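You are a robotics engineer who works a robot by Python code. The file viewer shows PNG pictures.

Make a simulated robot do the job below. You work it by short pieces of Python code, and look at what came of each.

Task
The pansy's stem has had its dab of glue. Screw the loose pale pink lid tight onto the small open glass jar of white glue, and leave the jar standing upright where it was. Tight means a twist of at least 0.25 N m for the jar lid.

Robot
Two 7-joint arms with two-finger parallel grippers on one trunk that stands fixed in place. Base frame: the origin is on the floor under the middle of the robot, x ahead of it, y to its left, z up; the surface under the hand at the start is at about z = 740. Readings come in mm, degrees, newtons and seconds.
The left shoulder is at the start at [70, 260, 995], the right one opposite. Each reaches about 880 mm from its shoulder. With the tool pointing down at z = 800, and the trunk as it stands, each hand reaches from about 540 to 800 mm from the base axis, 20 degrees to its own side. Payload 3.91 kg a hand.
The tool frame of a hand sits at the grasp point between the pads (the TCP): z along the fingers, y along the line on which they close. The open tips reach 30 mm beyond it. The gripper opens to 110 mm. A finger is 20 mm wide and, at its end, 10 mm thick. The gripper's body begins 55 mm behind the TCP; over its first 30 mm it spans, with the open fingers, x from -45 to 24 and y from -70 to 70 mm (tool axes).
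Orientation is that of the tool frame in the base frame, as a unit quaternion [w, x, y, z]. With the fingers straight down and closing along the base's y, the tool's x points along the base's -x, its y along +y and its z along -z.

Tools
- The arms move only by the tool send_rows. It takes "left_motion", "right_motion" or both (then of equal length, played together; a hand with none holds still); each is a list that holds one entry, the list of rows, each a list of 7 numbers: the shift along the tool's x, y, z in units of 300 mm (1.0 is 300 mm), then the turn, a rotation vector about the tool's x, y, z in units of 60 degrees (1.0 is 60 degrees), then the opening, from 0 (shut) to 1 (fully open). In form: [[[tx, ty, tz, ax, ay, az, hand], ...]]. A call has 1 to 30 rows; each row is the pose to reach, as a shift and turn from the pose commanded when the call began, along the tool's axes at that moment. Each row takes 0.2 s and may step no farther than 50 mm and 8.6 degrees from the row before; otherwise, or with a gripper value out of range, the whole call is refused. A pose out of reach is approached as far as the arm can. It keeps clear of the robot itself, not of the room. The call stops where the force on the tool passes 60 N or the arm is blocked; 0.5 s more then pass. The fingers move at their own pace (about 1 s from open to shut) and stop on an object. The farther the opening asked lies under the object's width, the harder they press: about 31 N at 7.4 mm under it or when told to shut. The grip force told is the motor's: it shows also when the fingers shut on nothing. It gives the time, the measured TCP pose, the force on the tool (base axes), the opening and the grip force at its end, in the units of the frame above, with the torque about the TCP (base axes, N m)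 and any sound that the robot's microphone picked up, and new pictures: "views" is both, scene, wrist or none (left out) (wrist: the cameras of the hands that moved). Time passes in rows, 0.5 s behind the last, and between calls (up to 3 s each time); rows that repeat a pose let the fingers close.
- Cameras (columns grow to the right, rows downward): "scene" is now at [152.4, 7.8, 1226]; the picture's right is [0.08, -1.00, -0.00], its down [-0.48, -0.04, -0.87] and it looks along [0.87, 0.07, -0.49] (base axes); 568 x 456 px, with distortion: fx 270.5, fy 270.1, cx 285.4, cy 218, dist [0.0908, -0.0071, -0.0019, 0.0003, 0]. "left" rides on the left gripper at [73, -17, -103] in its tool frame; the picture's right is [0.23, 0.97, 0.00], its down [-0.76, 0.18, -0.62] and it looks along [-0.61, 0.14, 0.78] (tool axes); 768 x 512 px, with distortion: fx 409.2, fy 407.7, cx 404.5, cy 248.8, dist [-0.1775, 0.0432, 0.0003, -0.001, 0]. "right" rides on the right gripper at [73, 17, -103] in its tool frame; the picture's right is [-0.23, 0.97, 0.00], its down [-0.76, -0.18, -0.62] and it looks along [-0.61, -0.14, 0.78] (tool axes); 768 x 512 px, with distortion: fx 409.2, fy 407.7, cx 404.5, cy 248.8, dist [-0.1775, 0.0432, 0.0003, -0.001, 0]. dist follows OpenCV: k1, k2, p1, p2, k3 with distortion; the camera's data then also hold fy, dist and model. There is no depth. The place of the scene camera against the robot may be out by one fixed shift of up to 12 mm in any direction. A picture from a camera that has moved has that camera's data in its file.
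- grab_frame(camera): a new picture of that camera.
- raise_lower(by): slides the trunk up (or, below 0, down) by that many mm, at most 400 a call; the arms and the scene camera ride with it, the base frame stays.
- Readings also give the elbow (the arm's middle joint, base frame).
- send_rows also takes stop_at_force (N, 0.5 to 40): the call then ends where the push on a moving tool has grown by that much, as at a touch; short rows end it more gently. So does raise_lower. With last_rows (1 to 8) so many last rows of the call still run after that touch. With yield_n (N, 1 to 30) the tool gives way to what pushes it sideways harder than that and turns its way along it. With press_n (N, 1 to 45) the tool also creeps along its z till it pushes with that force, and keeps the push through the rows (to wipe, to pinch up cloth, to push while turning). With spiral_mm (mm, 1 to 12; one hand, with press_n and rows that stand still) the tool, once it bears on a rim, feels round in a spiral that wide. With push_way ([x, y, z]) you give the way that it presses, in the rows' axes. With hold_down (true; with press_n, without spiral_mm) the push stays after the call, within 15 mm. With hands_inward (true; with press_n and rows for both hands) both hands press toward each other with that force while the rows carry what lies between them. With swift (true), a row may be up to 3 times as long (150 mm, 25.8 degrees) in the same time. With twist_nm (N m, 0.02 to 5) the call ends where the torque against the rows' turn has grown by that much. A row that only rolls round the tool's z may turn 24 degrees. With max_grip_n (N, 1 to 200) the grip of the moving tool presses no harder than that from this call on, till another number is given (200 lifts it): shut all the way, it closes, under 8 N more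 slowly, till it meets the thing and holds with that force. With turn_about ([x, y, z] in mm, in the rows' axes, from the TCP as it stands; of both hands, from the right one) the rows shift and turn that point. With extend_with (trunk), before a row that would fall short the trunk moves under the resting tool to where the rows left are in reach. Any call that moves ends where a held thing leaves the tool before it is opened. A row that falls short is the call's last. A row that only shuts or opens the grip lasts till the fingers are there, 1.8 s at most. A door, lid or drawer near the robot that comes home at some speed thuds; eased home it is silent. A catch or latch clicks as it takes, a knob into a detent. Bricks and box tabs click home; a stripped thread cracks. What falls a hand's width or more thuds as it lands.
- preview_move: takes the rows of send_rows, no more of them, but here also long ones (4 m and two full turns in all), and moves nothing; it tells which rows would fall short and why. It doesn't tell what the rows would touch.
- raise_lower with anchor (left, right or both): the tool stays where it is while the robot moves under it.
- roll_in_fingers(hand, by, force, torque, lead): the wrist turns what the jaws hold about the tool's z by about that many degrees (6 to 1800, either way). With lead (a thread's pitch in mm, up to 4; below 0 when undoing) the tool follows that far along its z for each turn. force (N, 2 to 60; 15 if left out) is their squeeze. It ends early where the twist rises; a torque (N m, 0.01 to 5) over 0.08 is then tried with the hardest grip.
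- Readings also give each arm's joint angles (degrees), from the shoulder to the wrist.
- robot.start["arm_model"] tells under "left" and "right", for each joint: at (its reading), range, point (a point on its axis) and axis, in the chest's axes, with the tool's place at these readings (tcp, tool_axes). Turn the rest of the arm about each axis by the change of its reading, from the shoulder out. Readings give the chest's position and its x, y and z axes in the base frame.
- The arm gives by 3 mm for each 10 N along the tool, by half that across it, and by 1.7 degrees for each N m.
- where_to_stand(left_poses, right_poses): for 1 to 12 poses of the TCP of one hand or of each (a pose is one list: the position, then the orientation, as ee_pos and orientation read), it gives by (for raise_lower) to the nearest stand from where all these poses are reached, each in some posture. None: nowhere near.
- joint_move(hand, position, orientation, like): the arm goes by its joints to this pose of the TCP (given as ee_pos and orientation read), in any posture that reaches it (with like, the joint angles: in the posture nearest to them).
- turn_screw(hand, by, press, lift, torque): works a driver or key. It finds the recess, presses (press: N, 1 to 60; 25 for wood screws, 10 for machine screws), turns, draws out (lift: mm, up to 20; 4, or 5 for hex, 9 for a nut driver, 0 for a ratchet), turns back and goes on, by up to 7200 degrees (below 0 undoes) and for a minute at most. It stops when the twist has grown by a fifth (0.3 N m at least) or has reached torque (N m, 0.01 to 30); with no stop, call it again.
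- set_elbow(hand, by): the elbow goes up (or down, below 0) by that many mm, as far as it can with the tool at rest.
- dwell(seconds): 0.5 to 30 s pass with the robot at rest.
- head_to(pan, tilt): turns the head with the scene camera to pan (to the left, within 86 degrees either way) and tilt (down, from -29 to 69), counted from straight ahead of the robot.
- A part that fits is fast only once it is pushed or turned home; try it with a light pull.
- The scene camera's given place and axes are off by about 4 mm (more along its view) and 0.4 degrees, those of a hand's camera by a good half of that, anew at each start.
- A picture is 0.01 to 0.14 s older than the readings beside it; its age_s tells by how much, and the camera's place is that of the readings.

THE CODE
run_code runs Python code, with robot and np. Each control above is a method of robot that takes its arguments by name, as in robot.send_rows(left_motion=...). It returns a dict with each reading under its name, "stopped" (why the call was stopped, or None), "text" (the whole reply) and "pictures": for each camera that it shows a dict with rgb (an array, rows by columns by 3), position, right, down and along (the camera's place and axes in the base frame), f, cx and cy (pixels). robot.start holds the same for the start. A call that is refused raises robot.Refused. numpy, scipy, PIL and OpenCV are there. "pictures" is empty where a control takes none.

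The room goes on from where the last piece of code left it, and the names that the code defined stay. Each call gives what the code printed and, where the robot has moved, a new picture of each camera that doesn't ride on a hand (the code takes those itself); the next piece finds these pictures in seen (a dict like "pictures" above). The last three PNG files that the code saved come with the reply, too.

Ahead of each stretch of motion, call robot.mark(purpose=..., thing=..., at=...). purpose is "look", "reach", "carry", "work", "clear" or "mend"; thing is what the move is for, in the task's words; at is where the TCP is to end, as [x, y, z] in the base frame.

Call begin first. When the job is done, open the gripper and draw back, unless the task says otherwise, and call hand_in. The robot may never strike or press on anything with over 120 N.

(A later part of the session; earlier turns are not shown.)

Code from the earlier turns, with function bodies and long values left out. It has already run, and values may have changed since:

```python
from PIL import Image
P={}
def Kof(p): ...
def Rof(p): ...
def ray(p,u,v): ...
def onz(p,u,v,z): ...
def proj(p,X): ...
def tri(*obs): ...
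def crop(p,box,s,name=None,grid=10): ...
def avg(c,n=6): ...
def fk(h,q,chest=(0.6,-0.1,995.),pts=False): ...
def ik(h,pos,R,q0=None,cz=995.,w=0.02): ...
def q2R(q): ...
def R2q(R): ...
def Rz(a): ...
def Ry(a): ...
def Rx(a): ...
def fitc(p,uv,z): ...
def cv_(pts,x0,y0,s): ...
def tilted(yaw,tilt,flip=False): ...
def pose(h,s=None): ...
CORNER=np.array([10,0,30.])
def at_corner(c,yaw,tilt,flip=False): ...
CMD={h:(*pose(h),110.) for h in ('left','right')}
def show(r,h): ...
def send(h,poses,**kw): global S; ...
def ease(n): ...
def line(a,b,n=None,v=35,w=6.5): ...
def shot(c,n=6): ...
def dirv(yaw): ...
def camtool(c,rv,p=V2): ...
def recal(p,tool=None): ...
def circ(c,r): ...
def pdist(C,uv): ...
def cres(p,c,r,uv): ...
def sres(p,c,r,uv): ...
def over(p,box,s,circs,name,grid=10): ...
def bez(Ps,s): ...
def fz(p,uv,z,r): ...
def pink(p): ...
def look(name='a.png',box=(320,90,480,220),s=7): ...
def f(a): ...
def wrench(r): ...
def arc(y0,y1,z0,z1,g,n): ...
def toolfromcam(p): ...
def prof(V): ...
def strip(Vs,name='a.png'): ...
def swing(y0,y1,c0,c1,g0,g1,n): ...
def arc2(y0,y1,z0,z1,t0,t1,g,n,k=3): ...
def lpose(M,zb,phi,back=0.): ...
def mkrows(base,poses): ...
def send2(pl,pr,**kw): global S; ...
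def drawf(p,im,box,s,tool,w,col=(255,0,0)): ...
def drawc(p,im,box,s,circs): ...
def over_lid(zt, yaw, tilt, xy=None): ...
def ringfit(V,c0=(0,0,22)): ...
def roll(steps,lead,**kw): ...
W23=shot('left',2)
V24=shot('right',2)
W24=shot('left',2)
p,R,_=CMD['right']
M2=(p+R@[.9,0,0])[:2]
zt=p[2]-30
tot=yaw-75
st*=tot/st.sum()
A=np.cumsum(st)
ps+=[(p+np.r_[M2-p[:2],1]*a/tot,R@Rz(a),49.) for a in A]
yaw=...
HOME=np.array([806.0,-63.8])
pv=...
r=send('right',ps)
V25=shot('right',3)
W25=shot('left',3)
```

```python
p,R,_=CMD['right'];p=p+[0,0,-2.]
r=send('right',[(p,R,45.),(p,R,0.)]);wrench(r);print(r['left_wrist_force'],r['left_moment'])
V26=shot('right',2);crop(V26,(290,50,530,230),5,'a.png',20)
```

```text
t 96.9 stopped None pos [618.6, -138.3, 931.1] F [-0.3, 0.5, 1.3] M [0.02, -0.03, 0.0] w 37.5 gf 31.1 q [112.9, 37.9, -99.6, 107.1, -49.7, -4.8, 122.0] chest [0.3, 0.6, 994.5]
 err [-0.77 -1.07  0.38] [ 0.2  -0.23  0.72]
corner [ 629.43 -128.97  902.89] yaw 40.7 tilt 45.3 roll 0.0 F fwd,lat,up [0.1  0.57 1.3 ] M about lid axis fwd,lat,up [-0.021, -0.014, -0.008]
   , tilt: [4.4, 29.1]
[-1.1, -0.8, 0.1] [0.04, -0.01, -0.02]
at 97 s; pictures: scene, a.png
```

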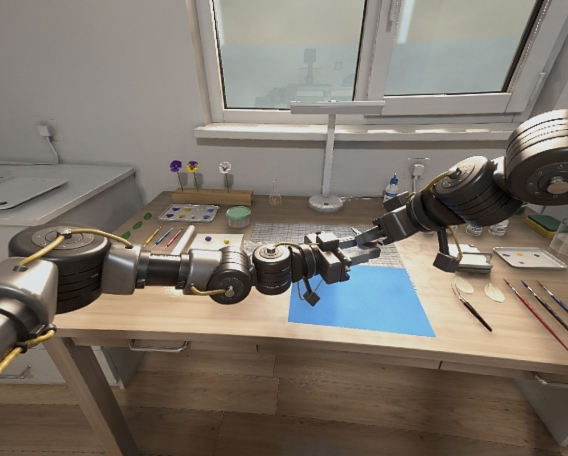

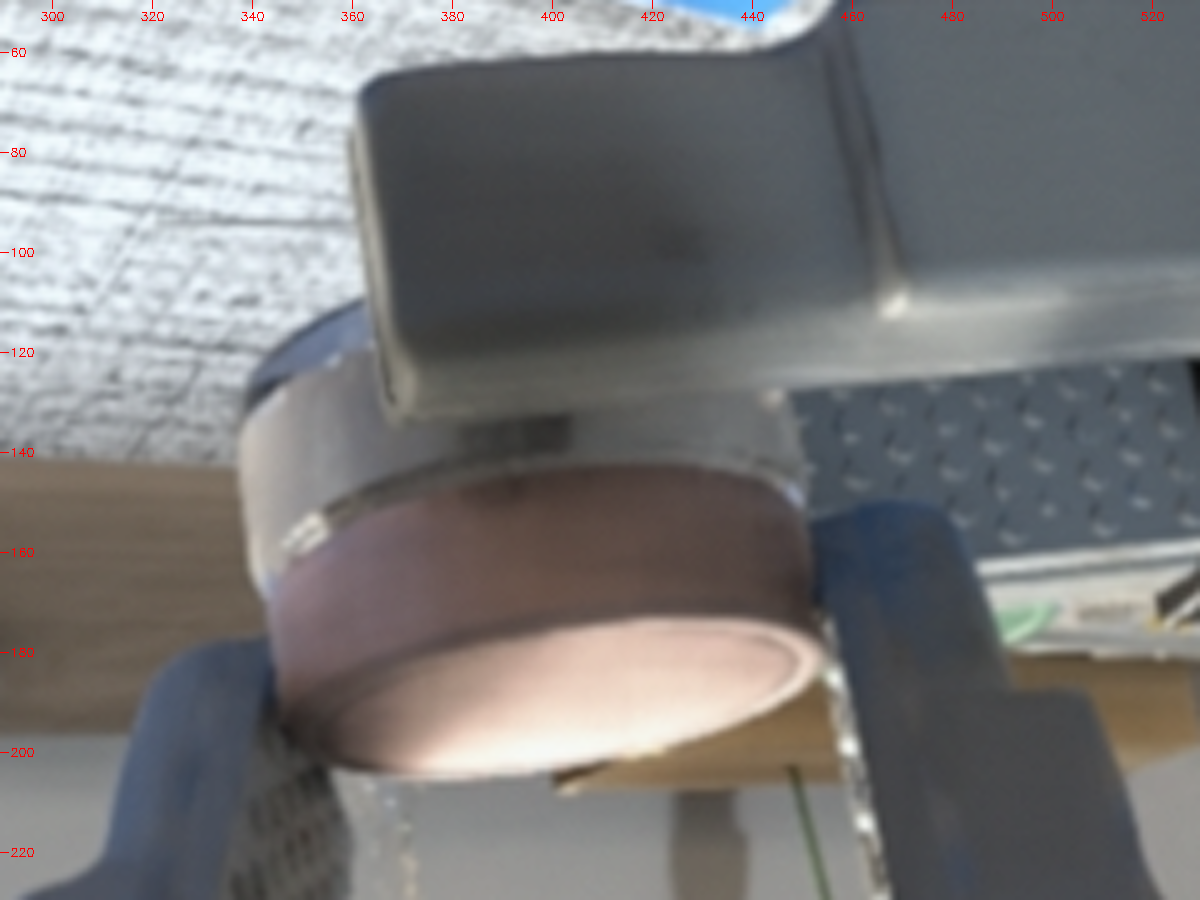

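```python
lp,lR,_=CMD['left'];lend=lp-230*lR[:,2]+[0,0,40]
N=16
c0=CMD['right'][0]+CMD['right'][1]@CORNER;c1=np.array([*(HOME+[.6,.6]),765.])
pl=[(bez([lp,lp-110*lR[:,2],lend],s),lR,62+48*s) for s in 1-(1-np.arange(1,N+1)/N)**2*(1+.5*np.arange(1,N+1)/N)]
tt=np.clip((np.arange(1,N+1)-2)/(N-2),0,1);ss=3*tt**2-2*tt**3
pr=[(*at_corner(bez([c0,c0+[90,15,0],c1+[0,0,70],c1],s),40-10*s,45),0.) for s in ss]
pv=robot.preview_move(right_motion=mkrows(CMD['right'][:2],pr+[(*at_corner([*HOME,755],30,45),0.)]),left_motion=mkrows(CMD['left'][:2],pl+pl[-1:]))['text'];print(pv)
print([(int((lp-a_[0])@lR[:,2]),int(np.linalg.norm(b_[0]-CMD['right'][0]))) for a_,b_ in zip(pl,pr)])
if 'every row' in pv:
    robot.mark(purpose='clear',thing='glass jar of white glue',at=[float(x) for x in lend])
    r=send('left',[(lp,lR,62.)])
    robot.mark(purpose='carry',thing='glass jar of white glue',at=[float(x) for x in at_corner([*HOME,756],30,45)[0]])
    r=send2(pl,pr);wrench(r)
    V27=shot('right',3);print(toolfromcam(V27));Image.fromarray(V27['rgb']).save('b.png')
    c=V27['tool'][0]+V27['tool'][1]@CORNER
    over(recal(V27),(320,60,480,220),6,[((*HOME,740.7),19.4),((*c[:2],c[2]-15.4),19.3)],'a.png')
```

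```text
every row is in reach
[(20, 0), (41, 0), (61, 3), (82, 15), (101, 32), (120, 54), (138, 79), (155, 106), (171, 134), (186, 160), (198, 182), (209, 201), (218, 215), (224, 224), (228, 230), (230, 232)]
t 97.5 stopped None pos [620.8, -110.6, 891.4] F [0.1, 0.5, 0.4] M [0.0, -0.01, 0.01] w 61.9 gf 0.0 q [86.7, 16.9, -107.3, 92.3, 18.7, -10.2, 86.3] chest [0.2, 0.6, 994.5]
 err [-0.75  1.27  2.2 ] [ 0.09  0.14 -0.04]
t 101.4 stopped None pos [525.0, 96.6, 930.3] F [-0.8, 0.4, 1.0] M [-0.02, -0.02, 0.02] w 108.0 gf 0.0 q [94.2, 52.6, -112.4, 124.4, 18.0, -4.7, 81.6] chest [0.3, 0.0, 996.1]
 err [0.65 0.02 1.1 ] [-0.07  0.04 -0.11]
t 101.4 stopped None pos [794.3, -69.0, 794.6] F [0.5, 0.9, 0.4] M [-0.01, -0.02, -0.01] w 37.5 gf 31.1 q [95.2, 11.2, -107.6, 57.0, -35.7, -1.2, 110.3] chest [0.3, 0.0, 996.1]
 err [-0.05  1.27  1.32] [ 0.12 -0.07  0.66]
corner [806.5  -61.73 766.35] yaw 30.7 tilt 45.1 roll 0.1 F fwd,lat,up [0.89 0.52 0.4 ] M about lid axis fwd,lat,up [-0.033, 0.019, -0.017]
   , tilt: [4.4, 29.1]
(array([807.1 , -62.4 , 766.07]), array([30.86, 45.05, -0.05]))
at 101 s; pictures: scene, b.png, a.png
```

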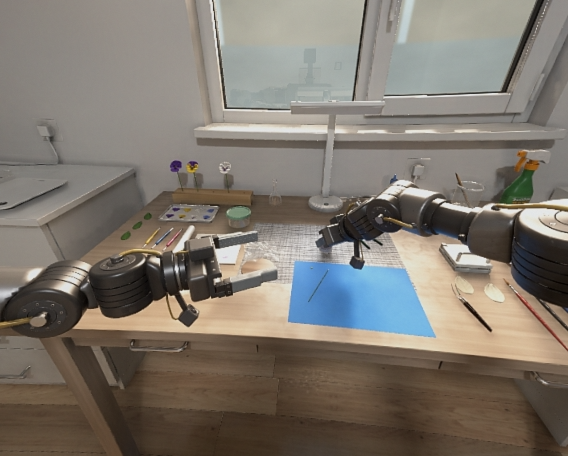

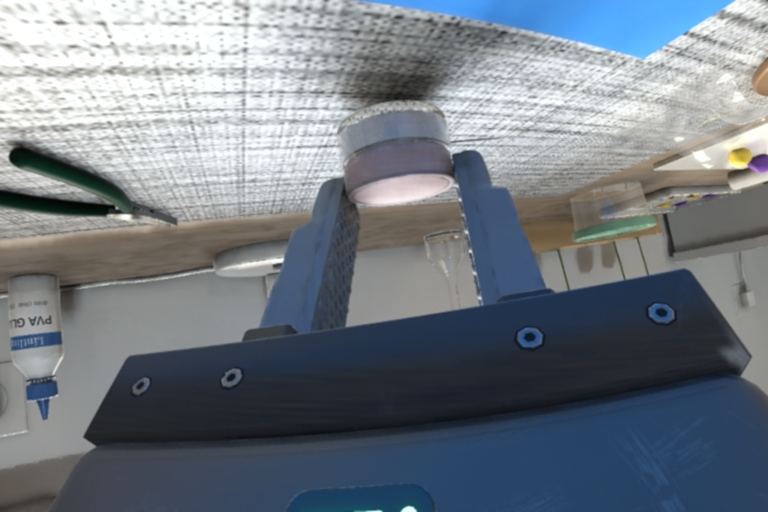

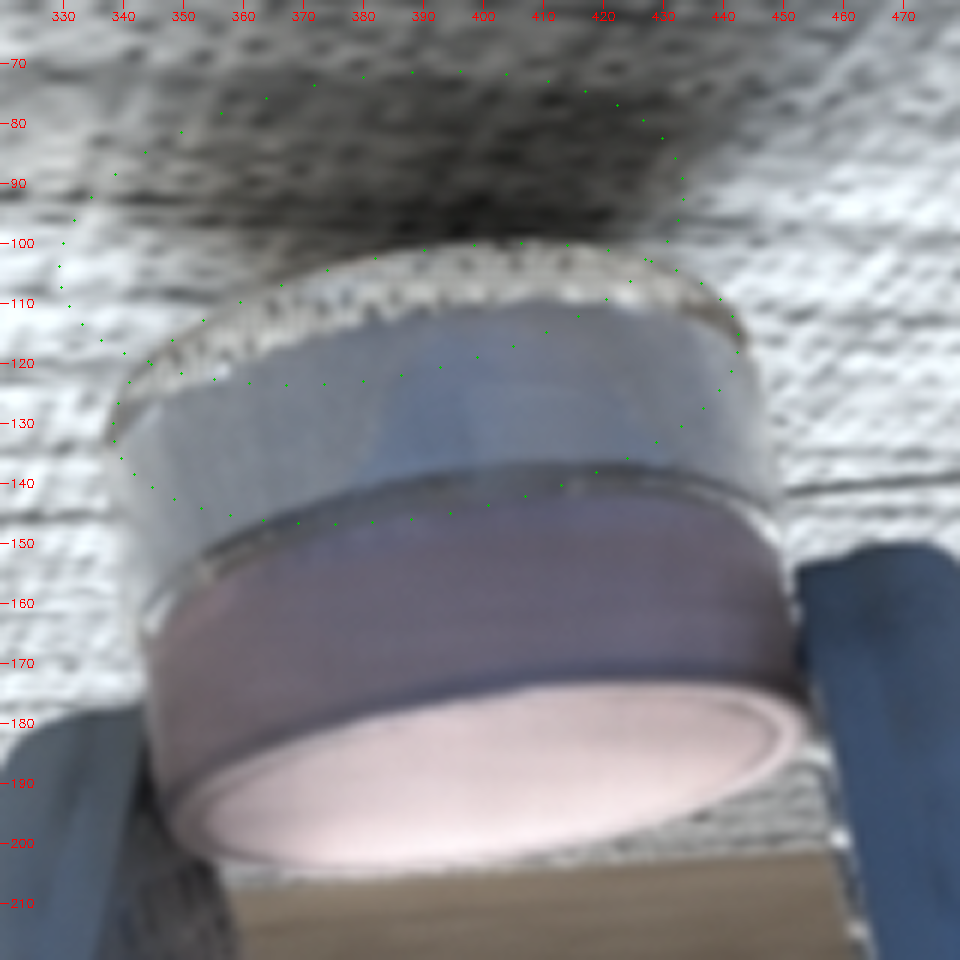

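```python
xy=c1[:2]+[-.7,-1.7]
zs=[762.5,760,758,756.7,755.7,754.7,753.7,752.7,751.7,750.7]
ps=[(*at_corner([*(c1[:2]+(xy-c1[:2])*min(1,(i+1)/2)),z],30,45),0.) for i,z in enumerate(zs)]
r=send('right',ps,stop_at_force=3);wrench(r)
V28=shot('right',2);crop(V28,(320,60,480,220),6,'a.png')
```

```text
t 103.9 stopped stopped in row 10 (right hand): the force on the tool changed by as much as was asked; the commanded pose now lies on the row's line, as far along as the tool got pos [793.5, -71.7, 783.0] F [-0.3, 0.2, 1.5] M [0.01, -0.03, 0.0] w 37.5 gf 31.3 q [94.1, 11.7, -107.4, 57.5, -34.8, -2.3, 109.7] chest [0.0, 0.0, 996.1]
 err [-0.15  0.27  4.02] [ 0.08 -0.34  0.62]
corner [805.84 -64.45 754.8 ] yaw 30.5 tilt 45.3 roll -0.1 F fwd,lat,up [-0.16  0.32  1.5 ] M about lid axis fwd,lat,up [-0.016, -0.014, -0.005]
   stopped in row 10 (right hand): the force on the tool changed by as much as was asked; the commanded pose now lies on the row's line, as far along as the tool got
at 104 s; pictures: scene, a.png
```

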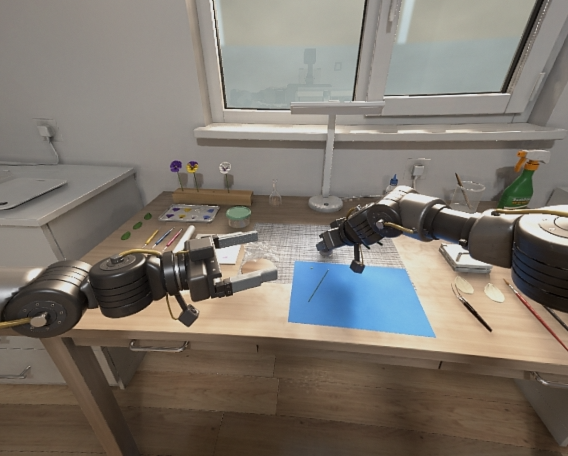

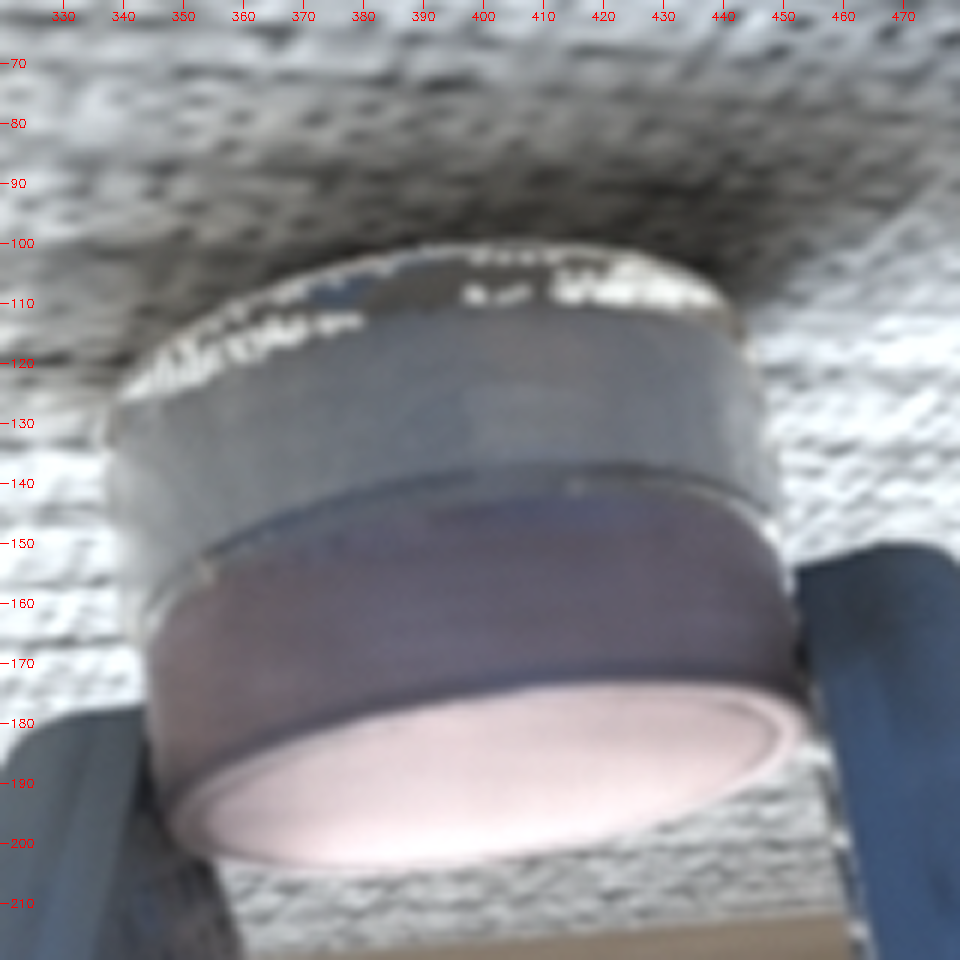

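```python
CMD['right']=(*pose('right'),0.);p,R,_=CMD['right']
pend=p+[-130,-130,150]
robot.mark(purpose='clear',thing='glass jar of white glue',at=[float(x) for x in pend])
ps=[(p,R,58.)]+[(bez([p,p-90*R[:,2],pend],s),R,58+52*min(1,1.5*s)) for s in ease(9)]
r=send('right',ps);print(r['text'].split('head pan')[1])
V29=shot('right',3);F=avg('scene',6)
over(recal(V29),(0,0,768,512),1.5,[((*HOME,740.7),19.4),((*HOME,765.3),19.1)],'a.png',0)
Image.fromarray(np.vstack([crop(q_,(130,150,568,340),3,None,0) for q_ in (P['scene'],F)])).save('b.png')
Image.fromarray(np.vstack([crop(q_,(285,220,395,305),7,None,10) for q_ in (P['scene'],F)])).save('c.png')
```

```text
t 106.6 stopped None pos [661.9, -203.0, 933.5] F [0.7, 0.5, -0.2] M [-0.01, -0.02, 0.01] w 109.6 gf 0.0 q [112.7, 40.5, -100.3, 99.4, -52.3, -5.1, 121.0] chest [1.4, -0.7, 994.6]
 err [-1.6 -1.3  0.5] [-0.04 -0.01  0.1 ]
, tilt: [4.4, 29.1]
at 107 s; pictures: scene, a.png, b.png, c.png
```

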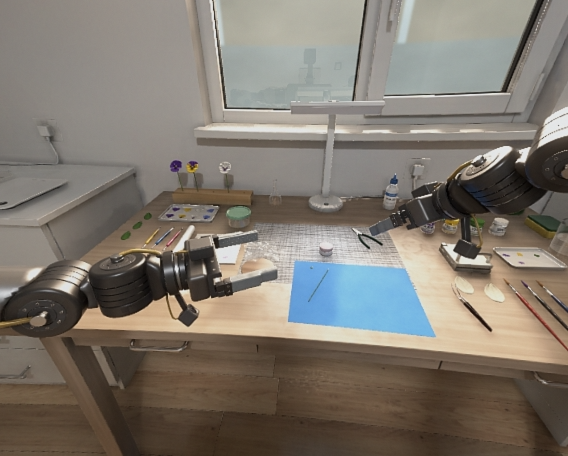

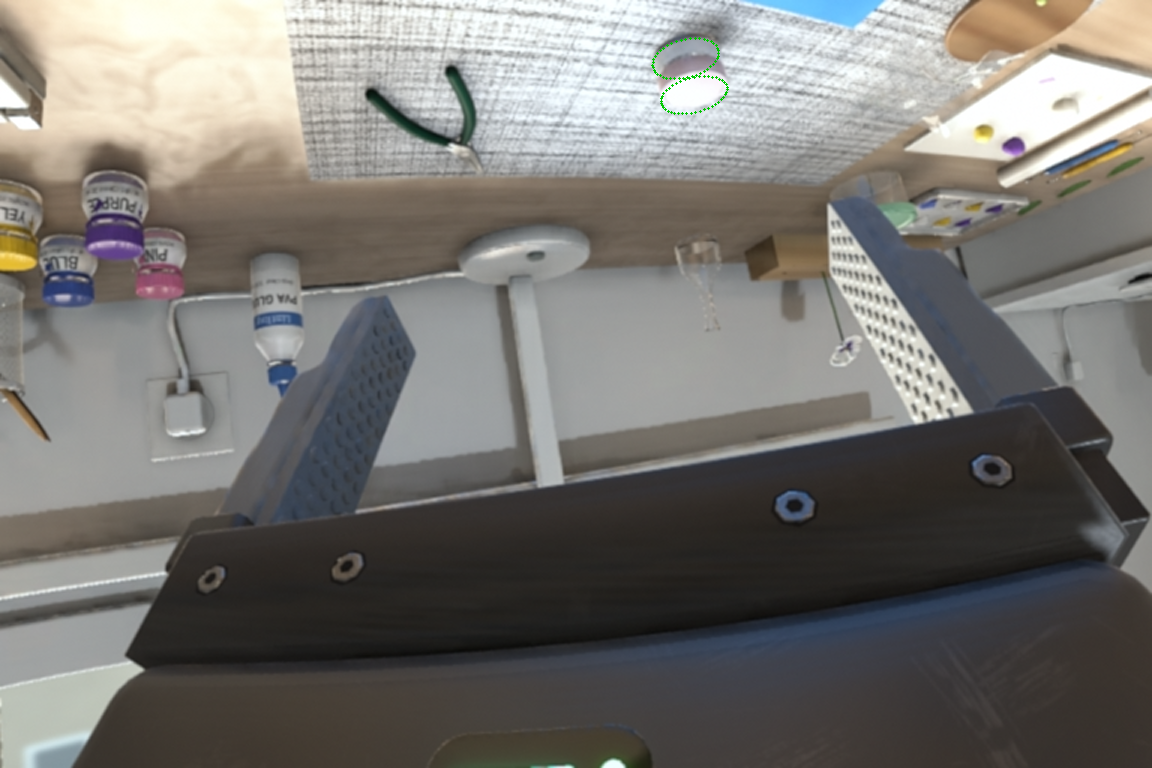

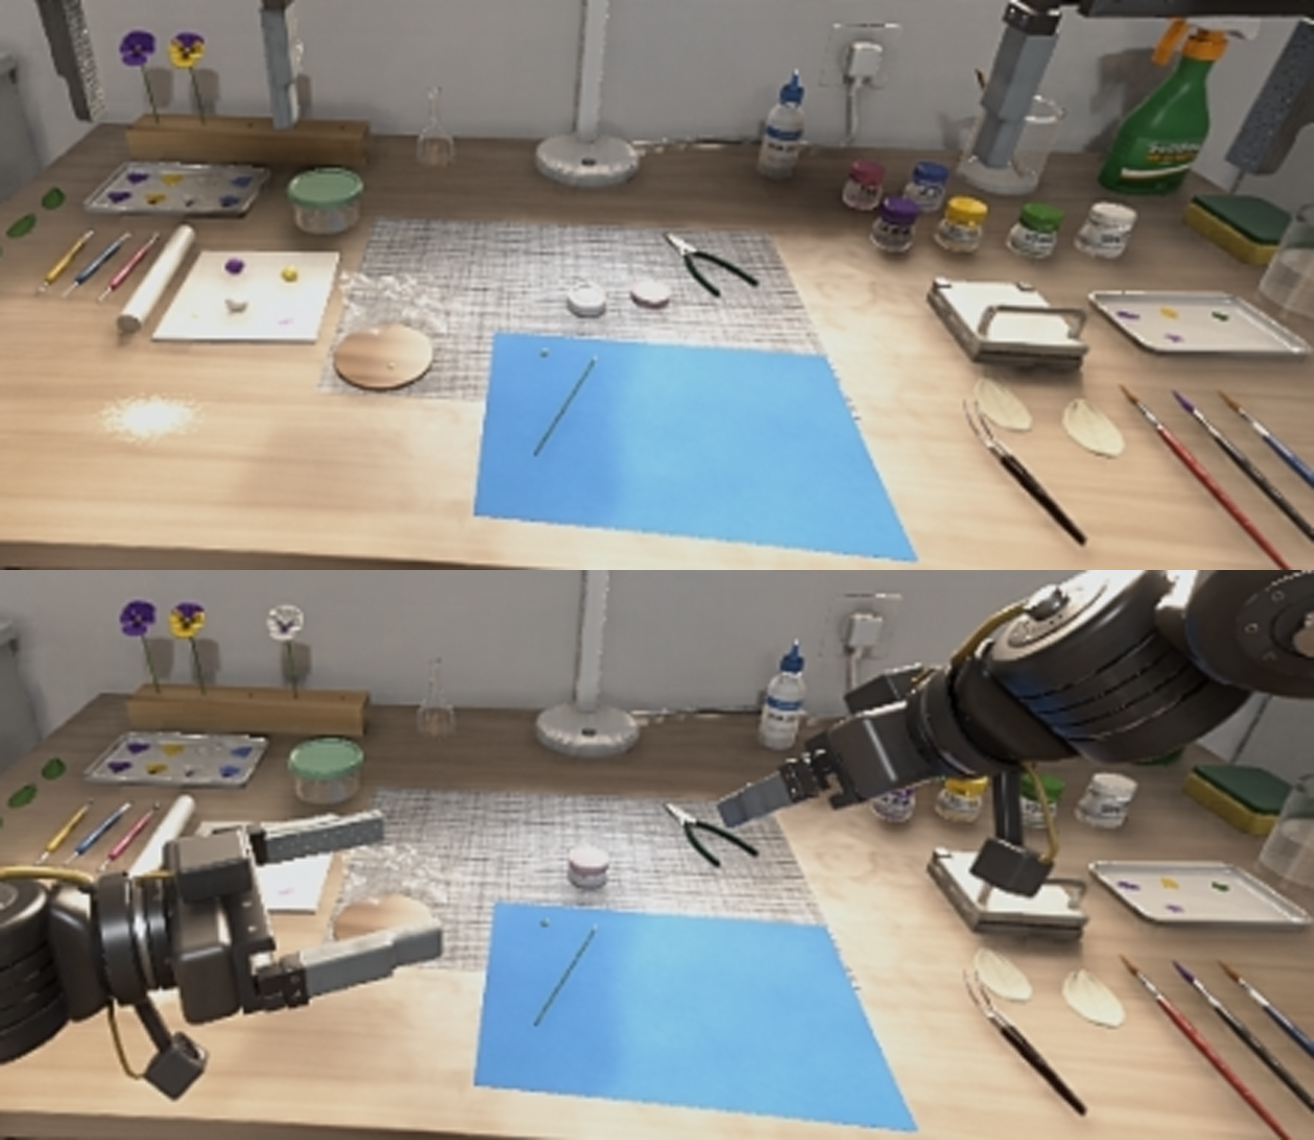

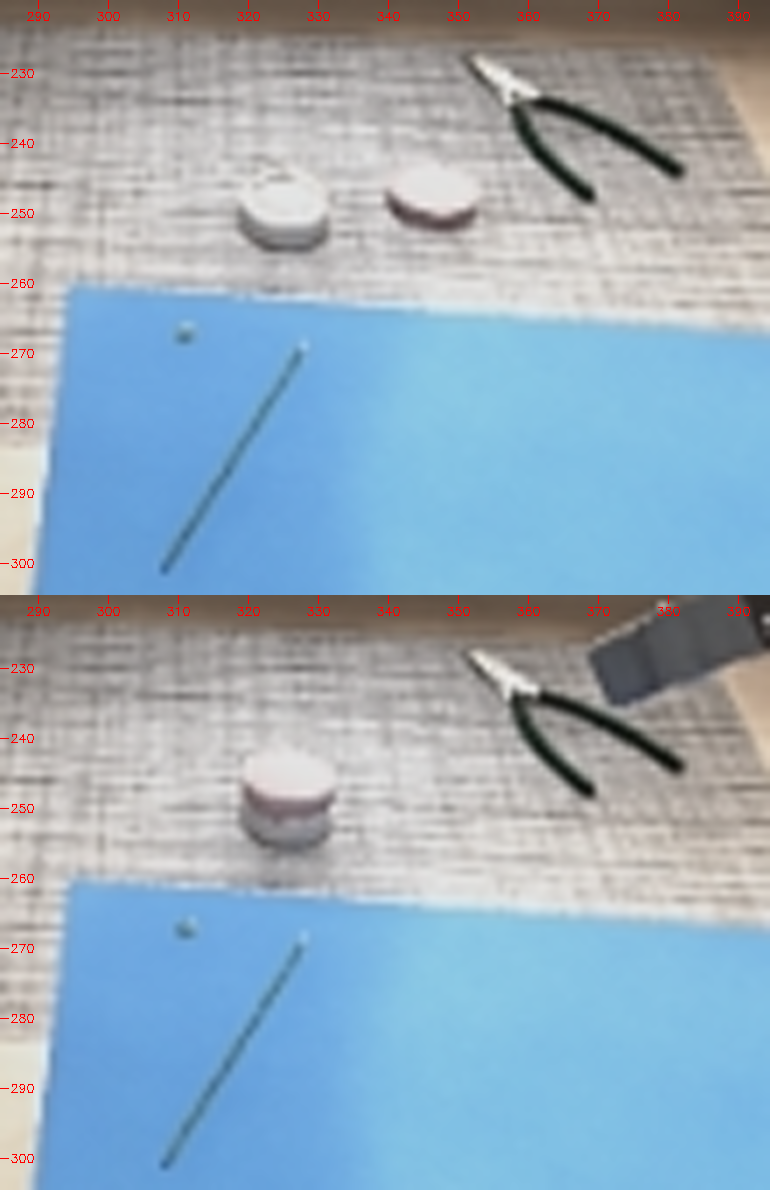

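Request:
hand_in()

```text
Handed in.
```

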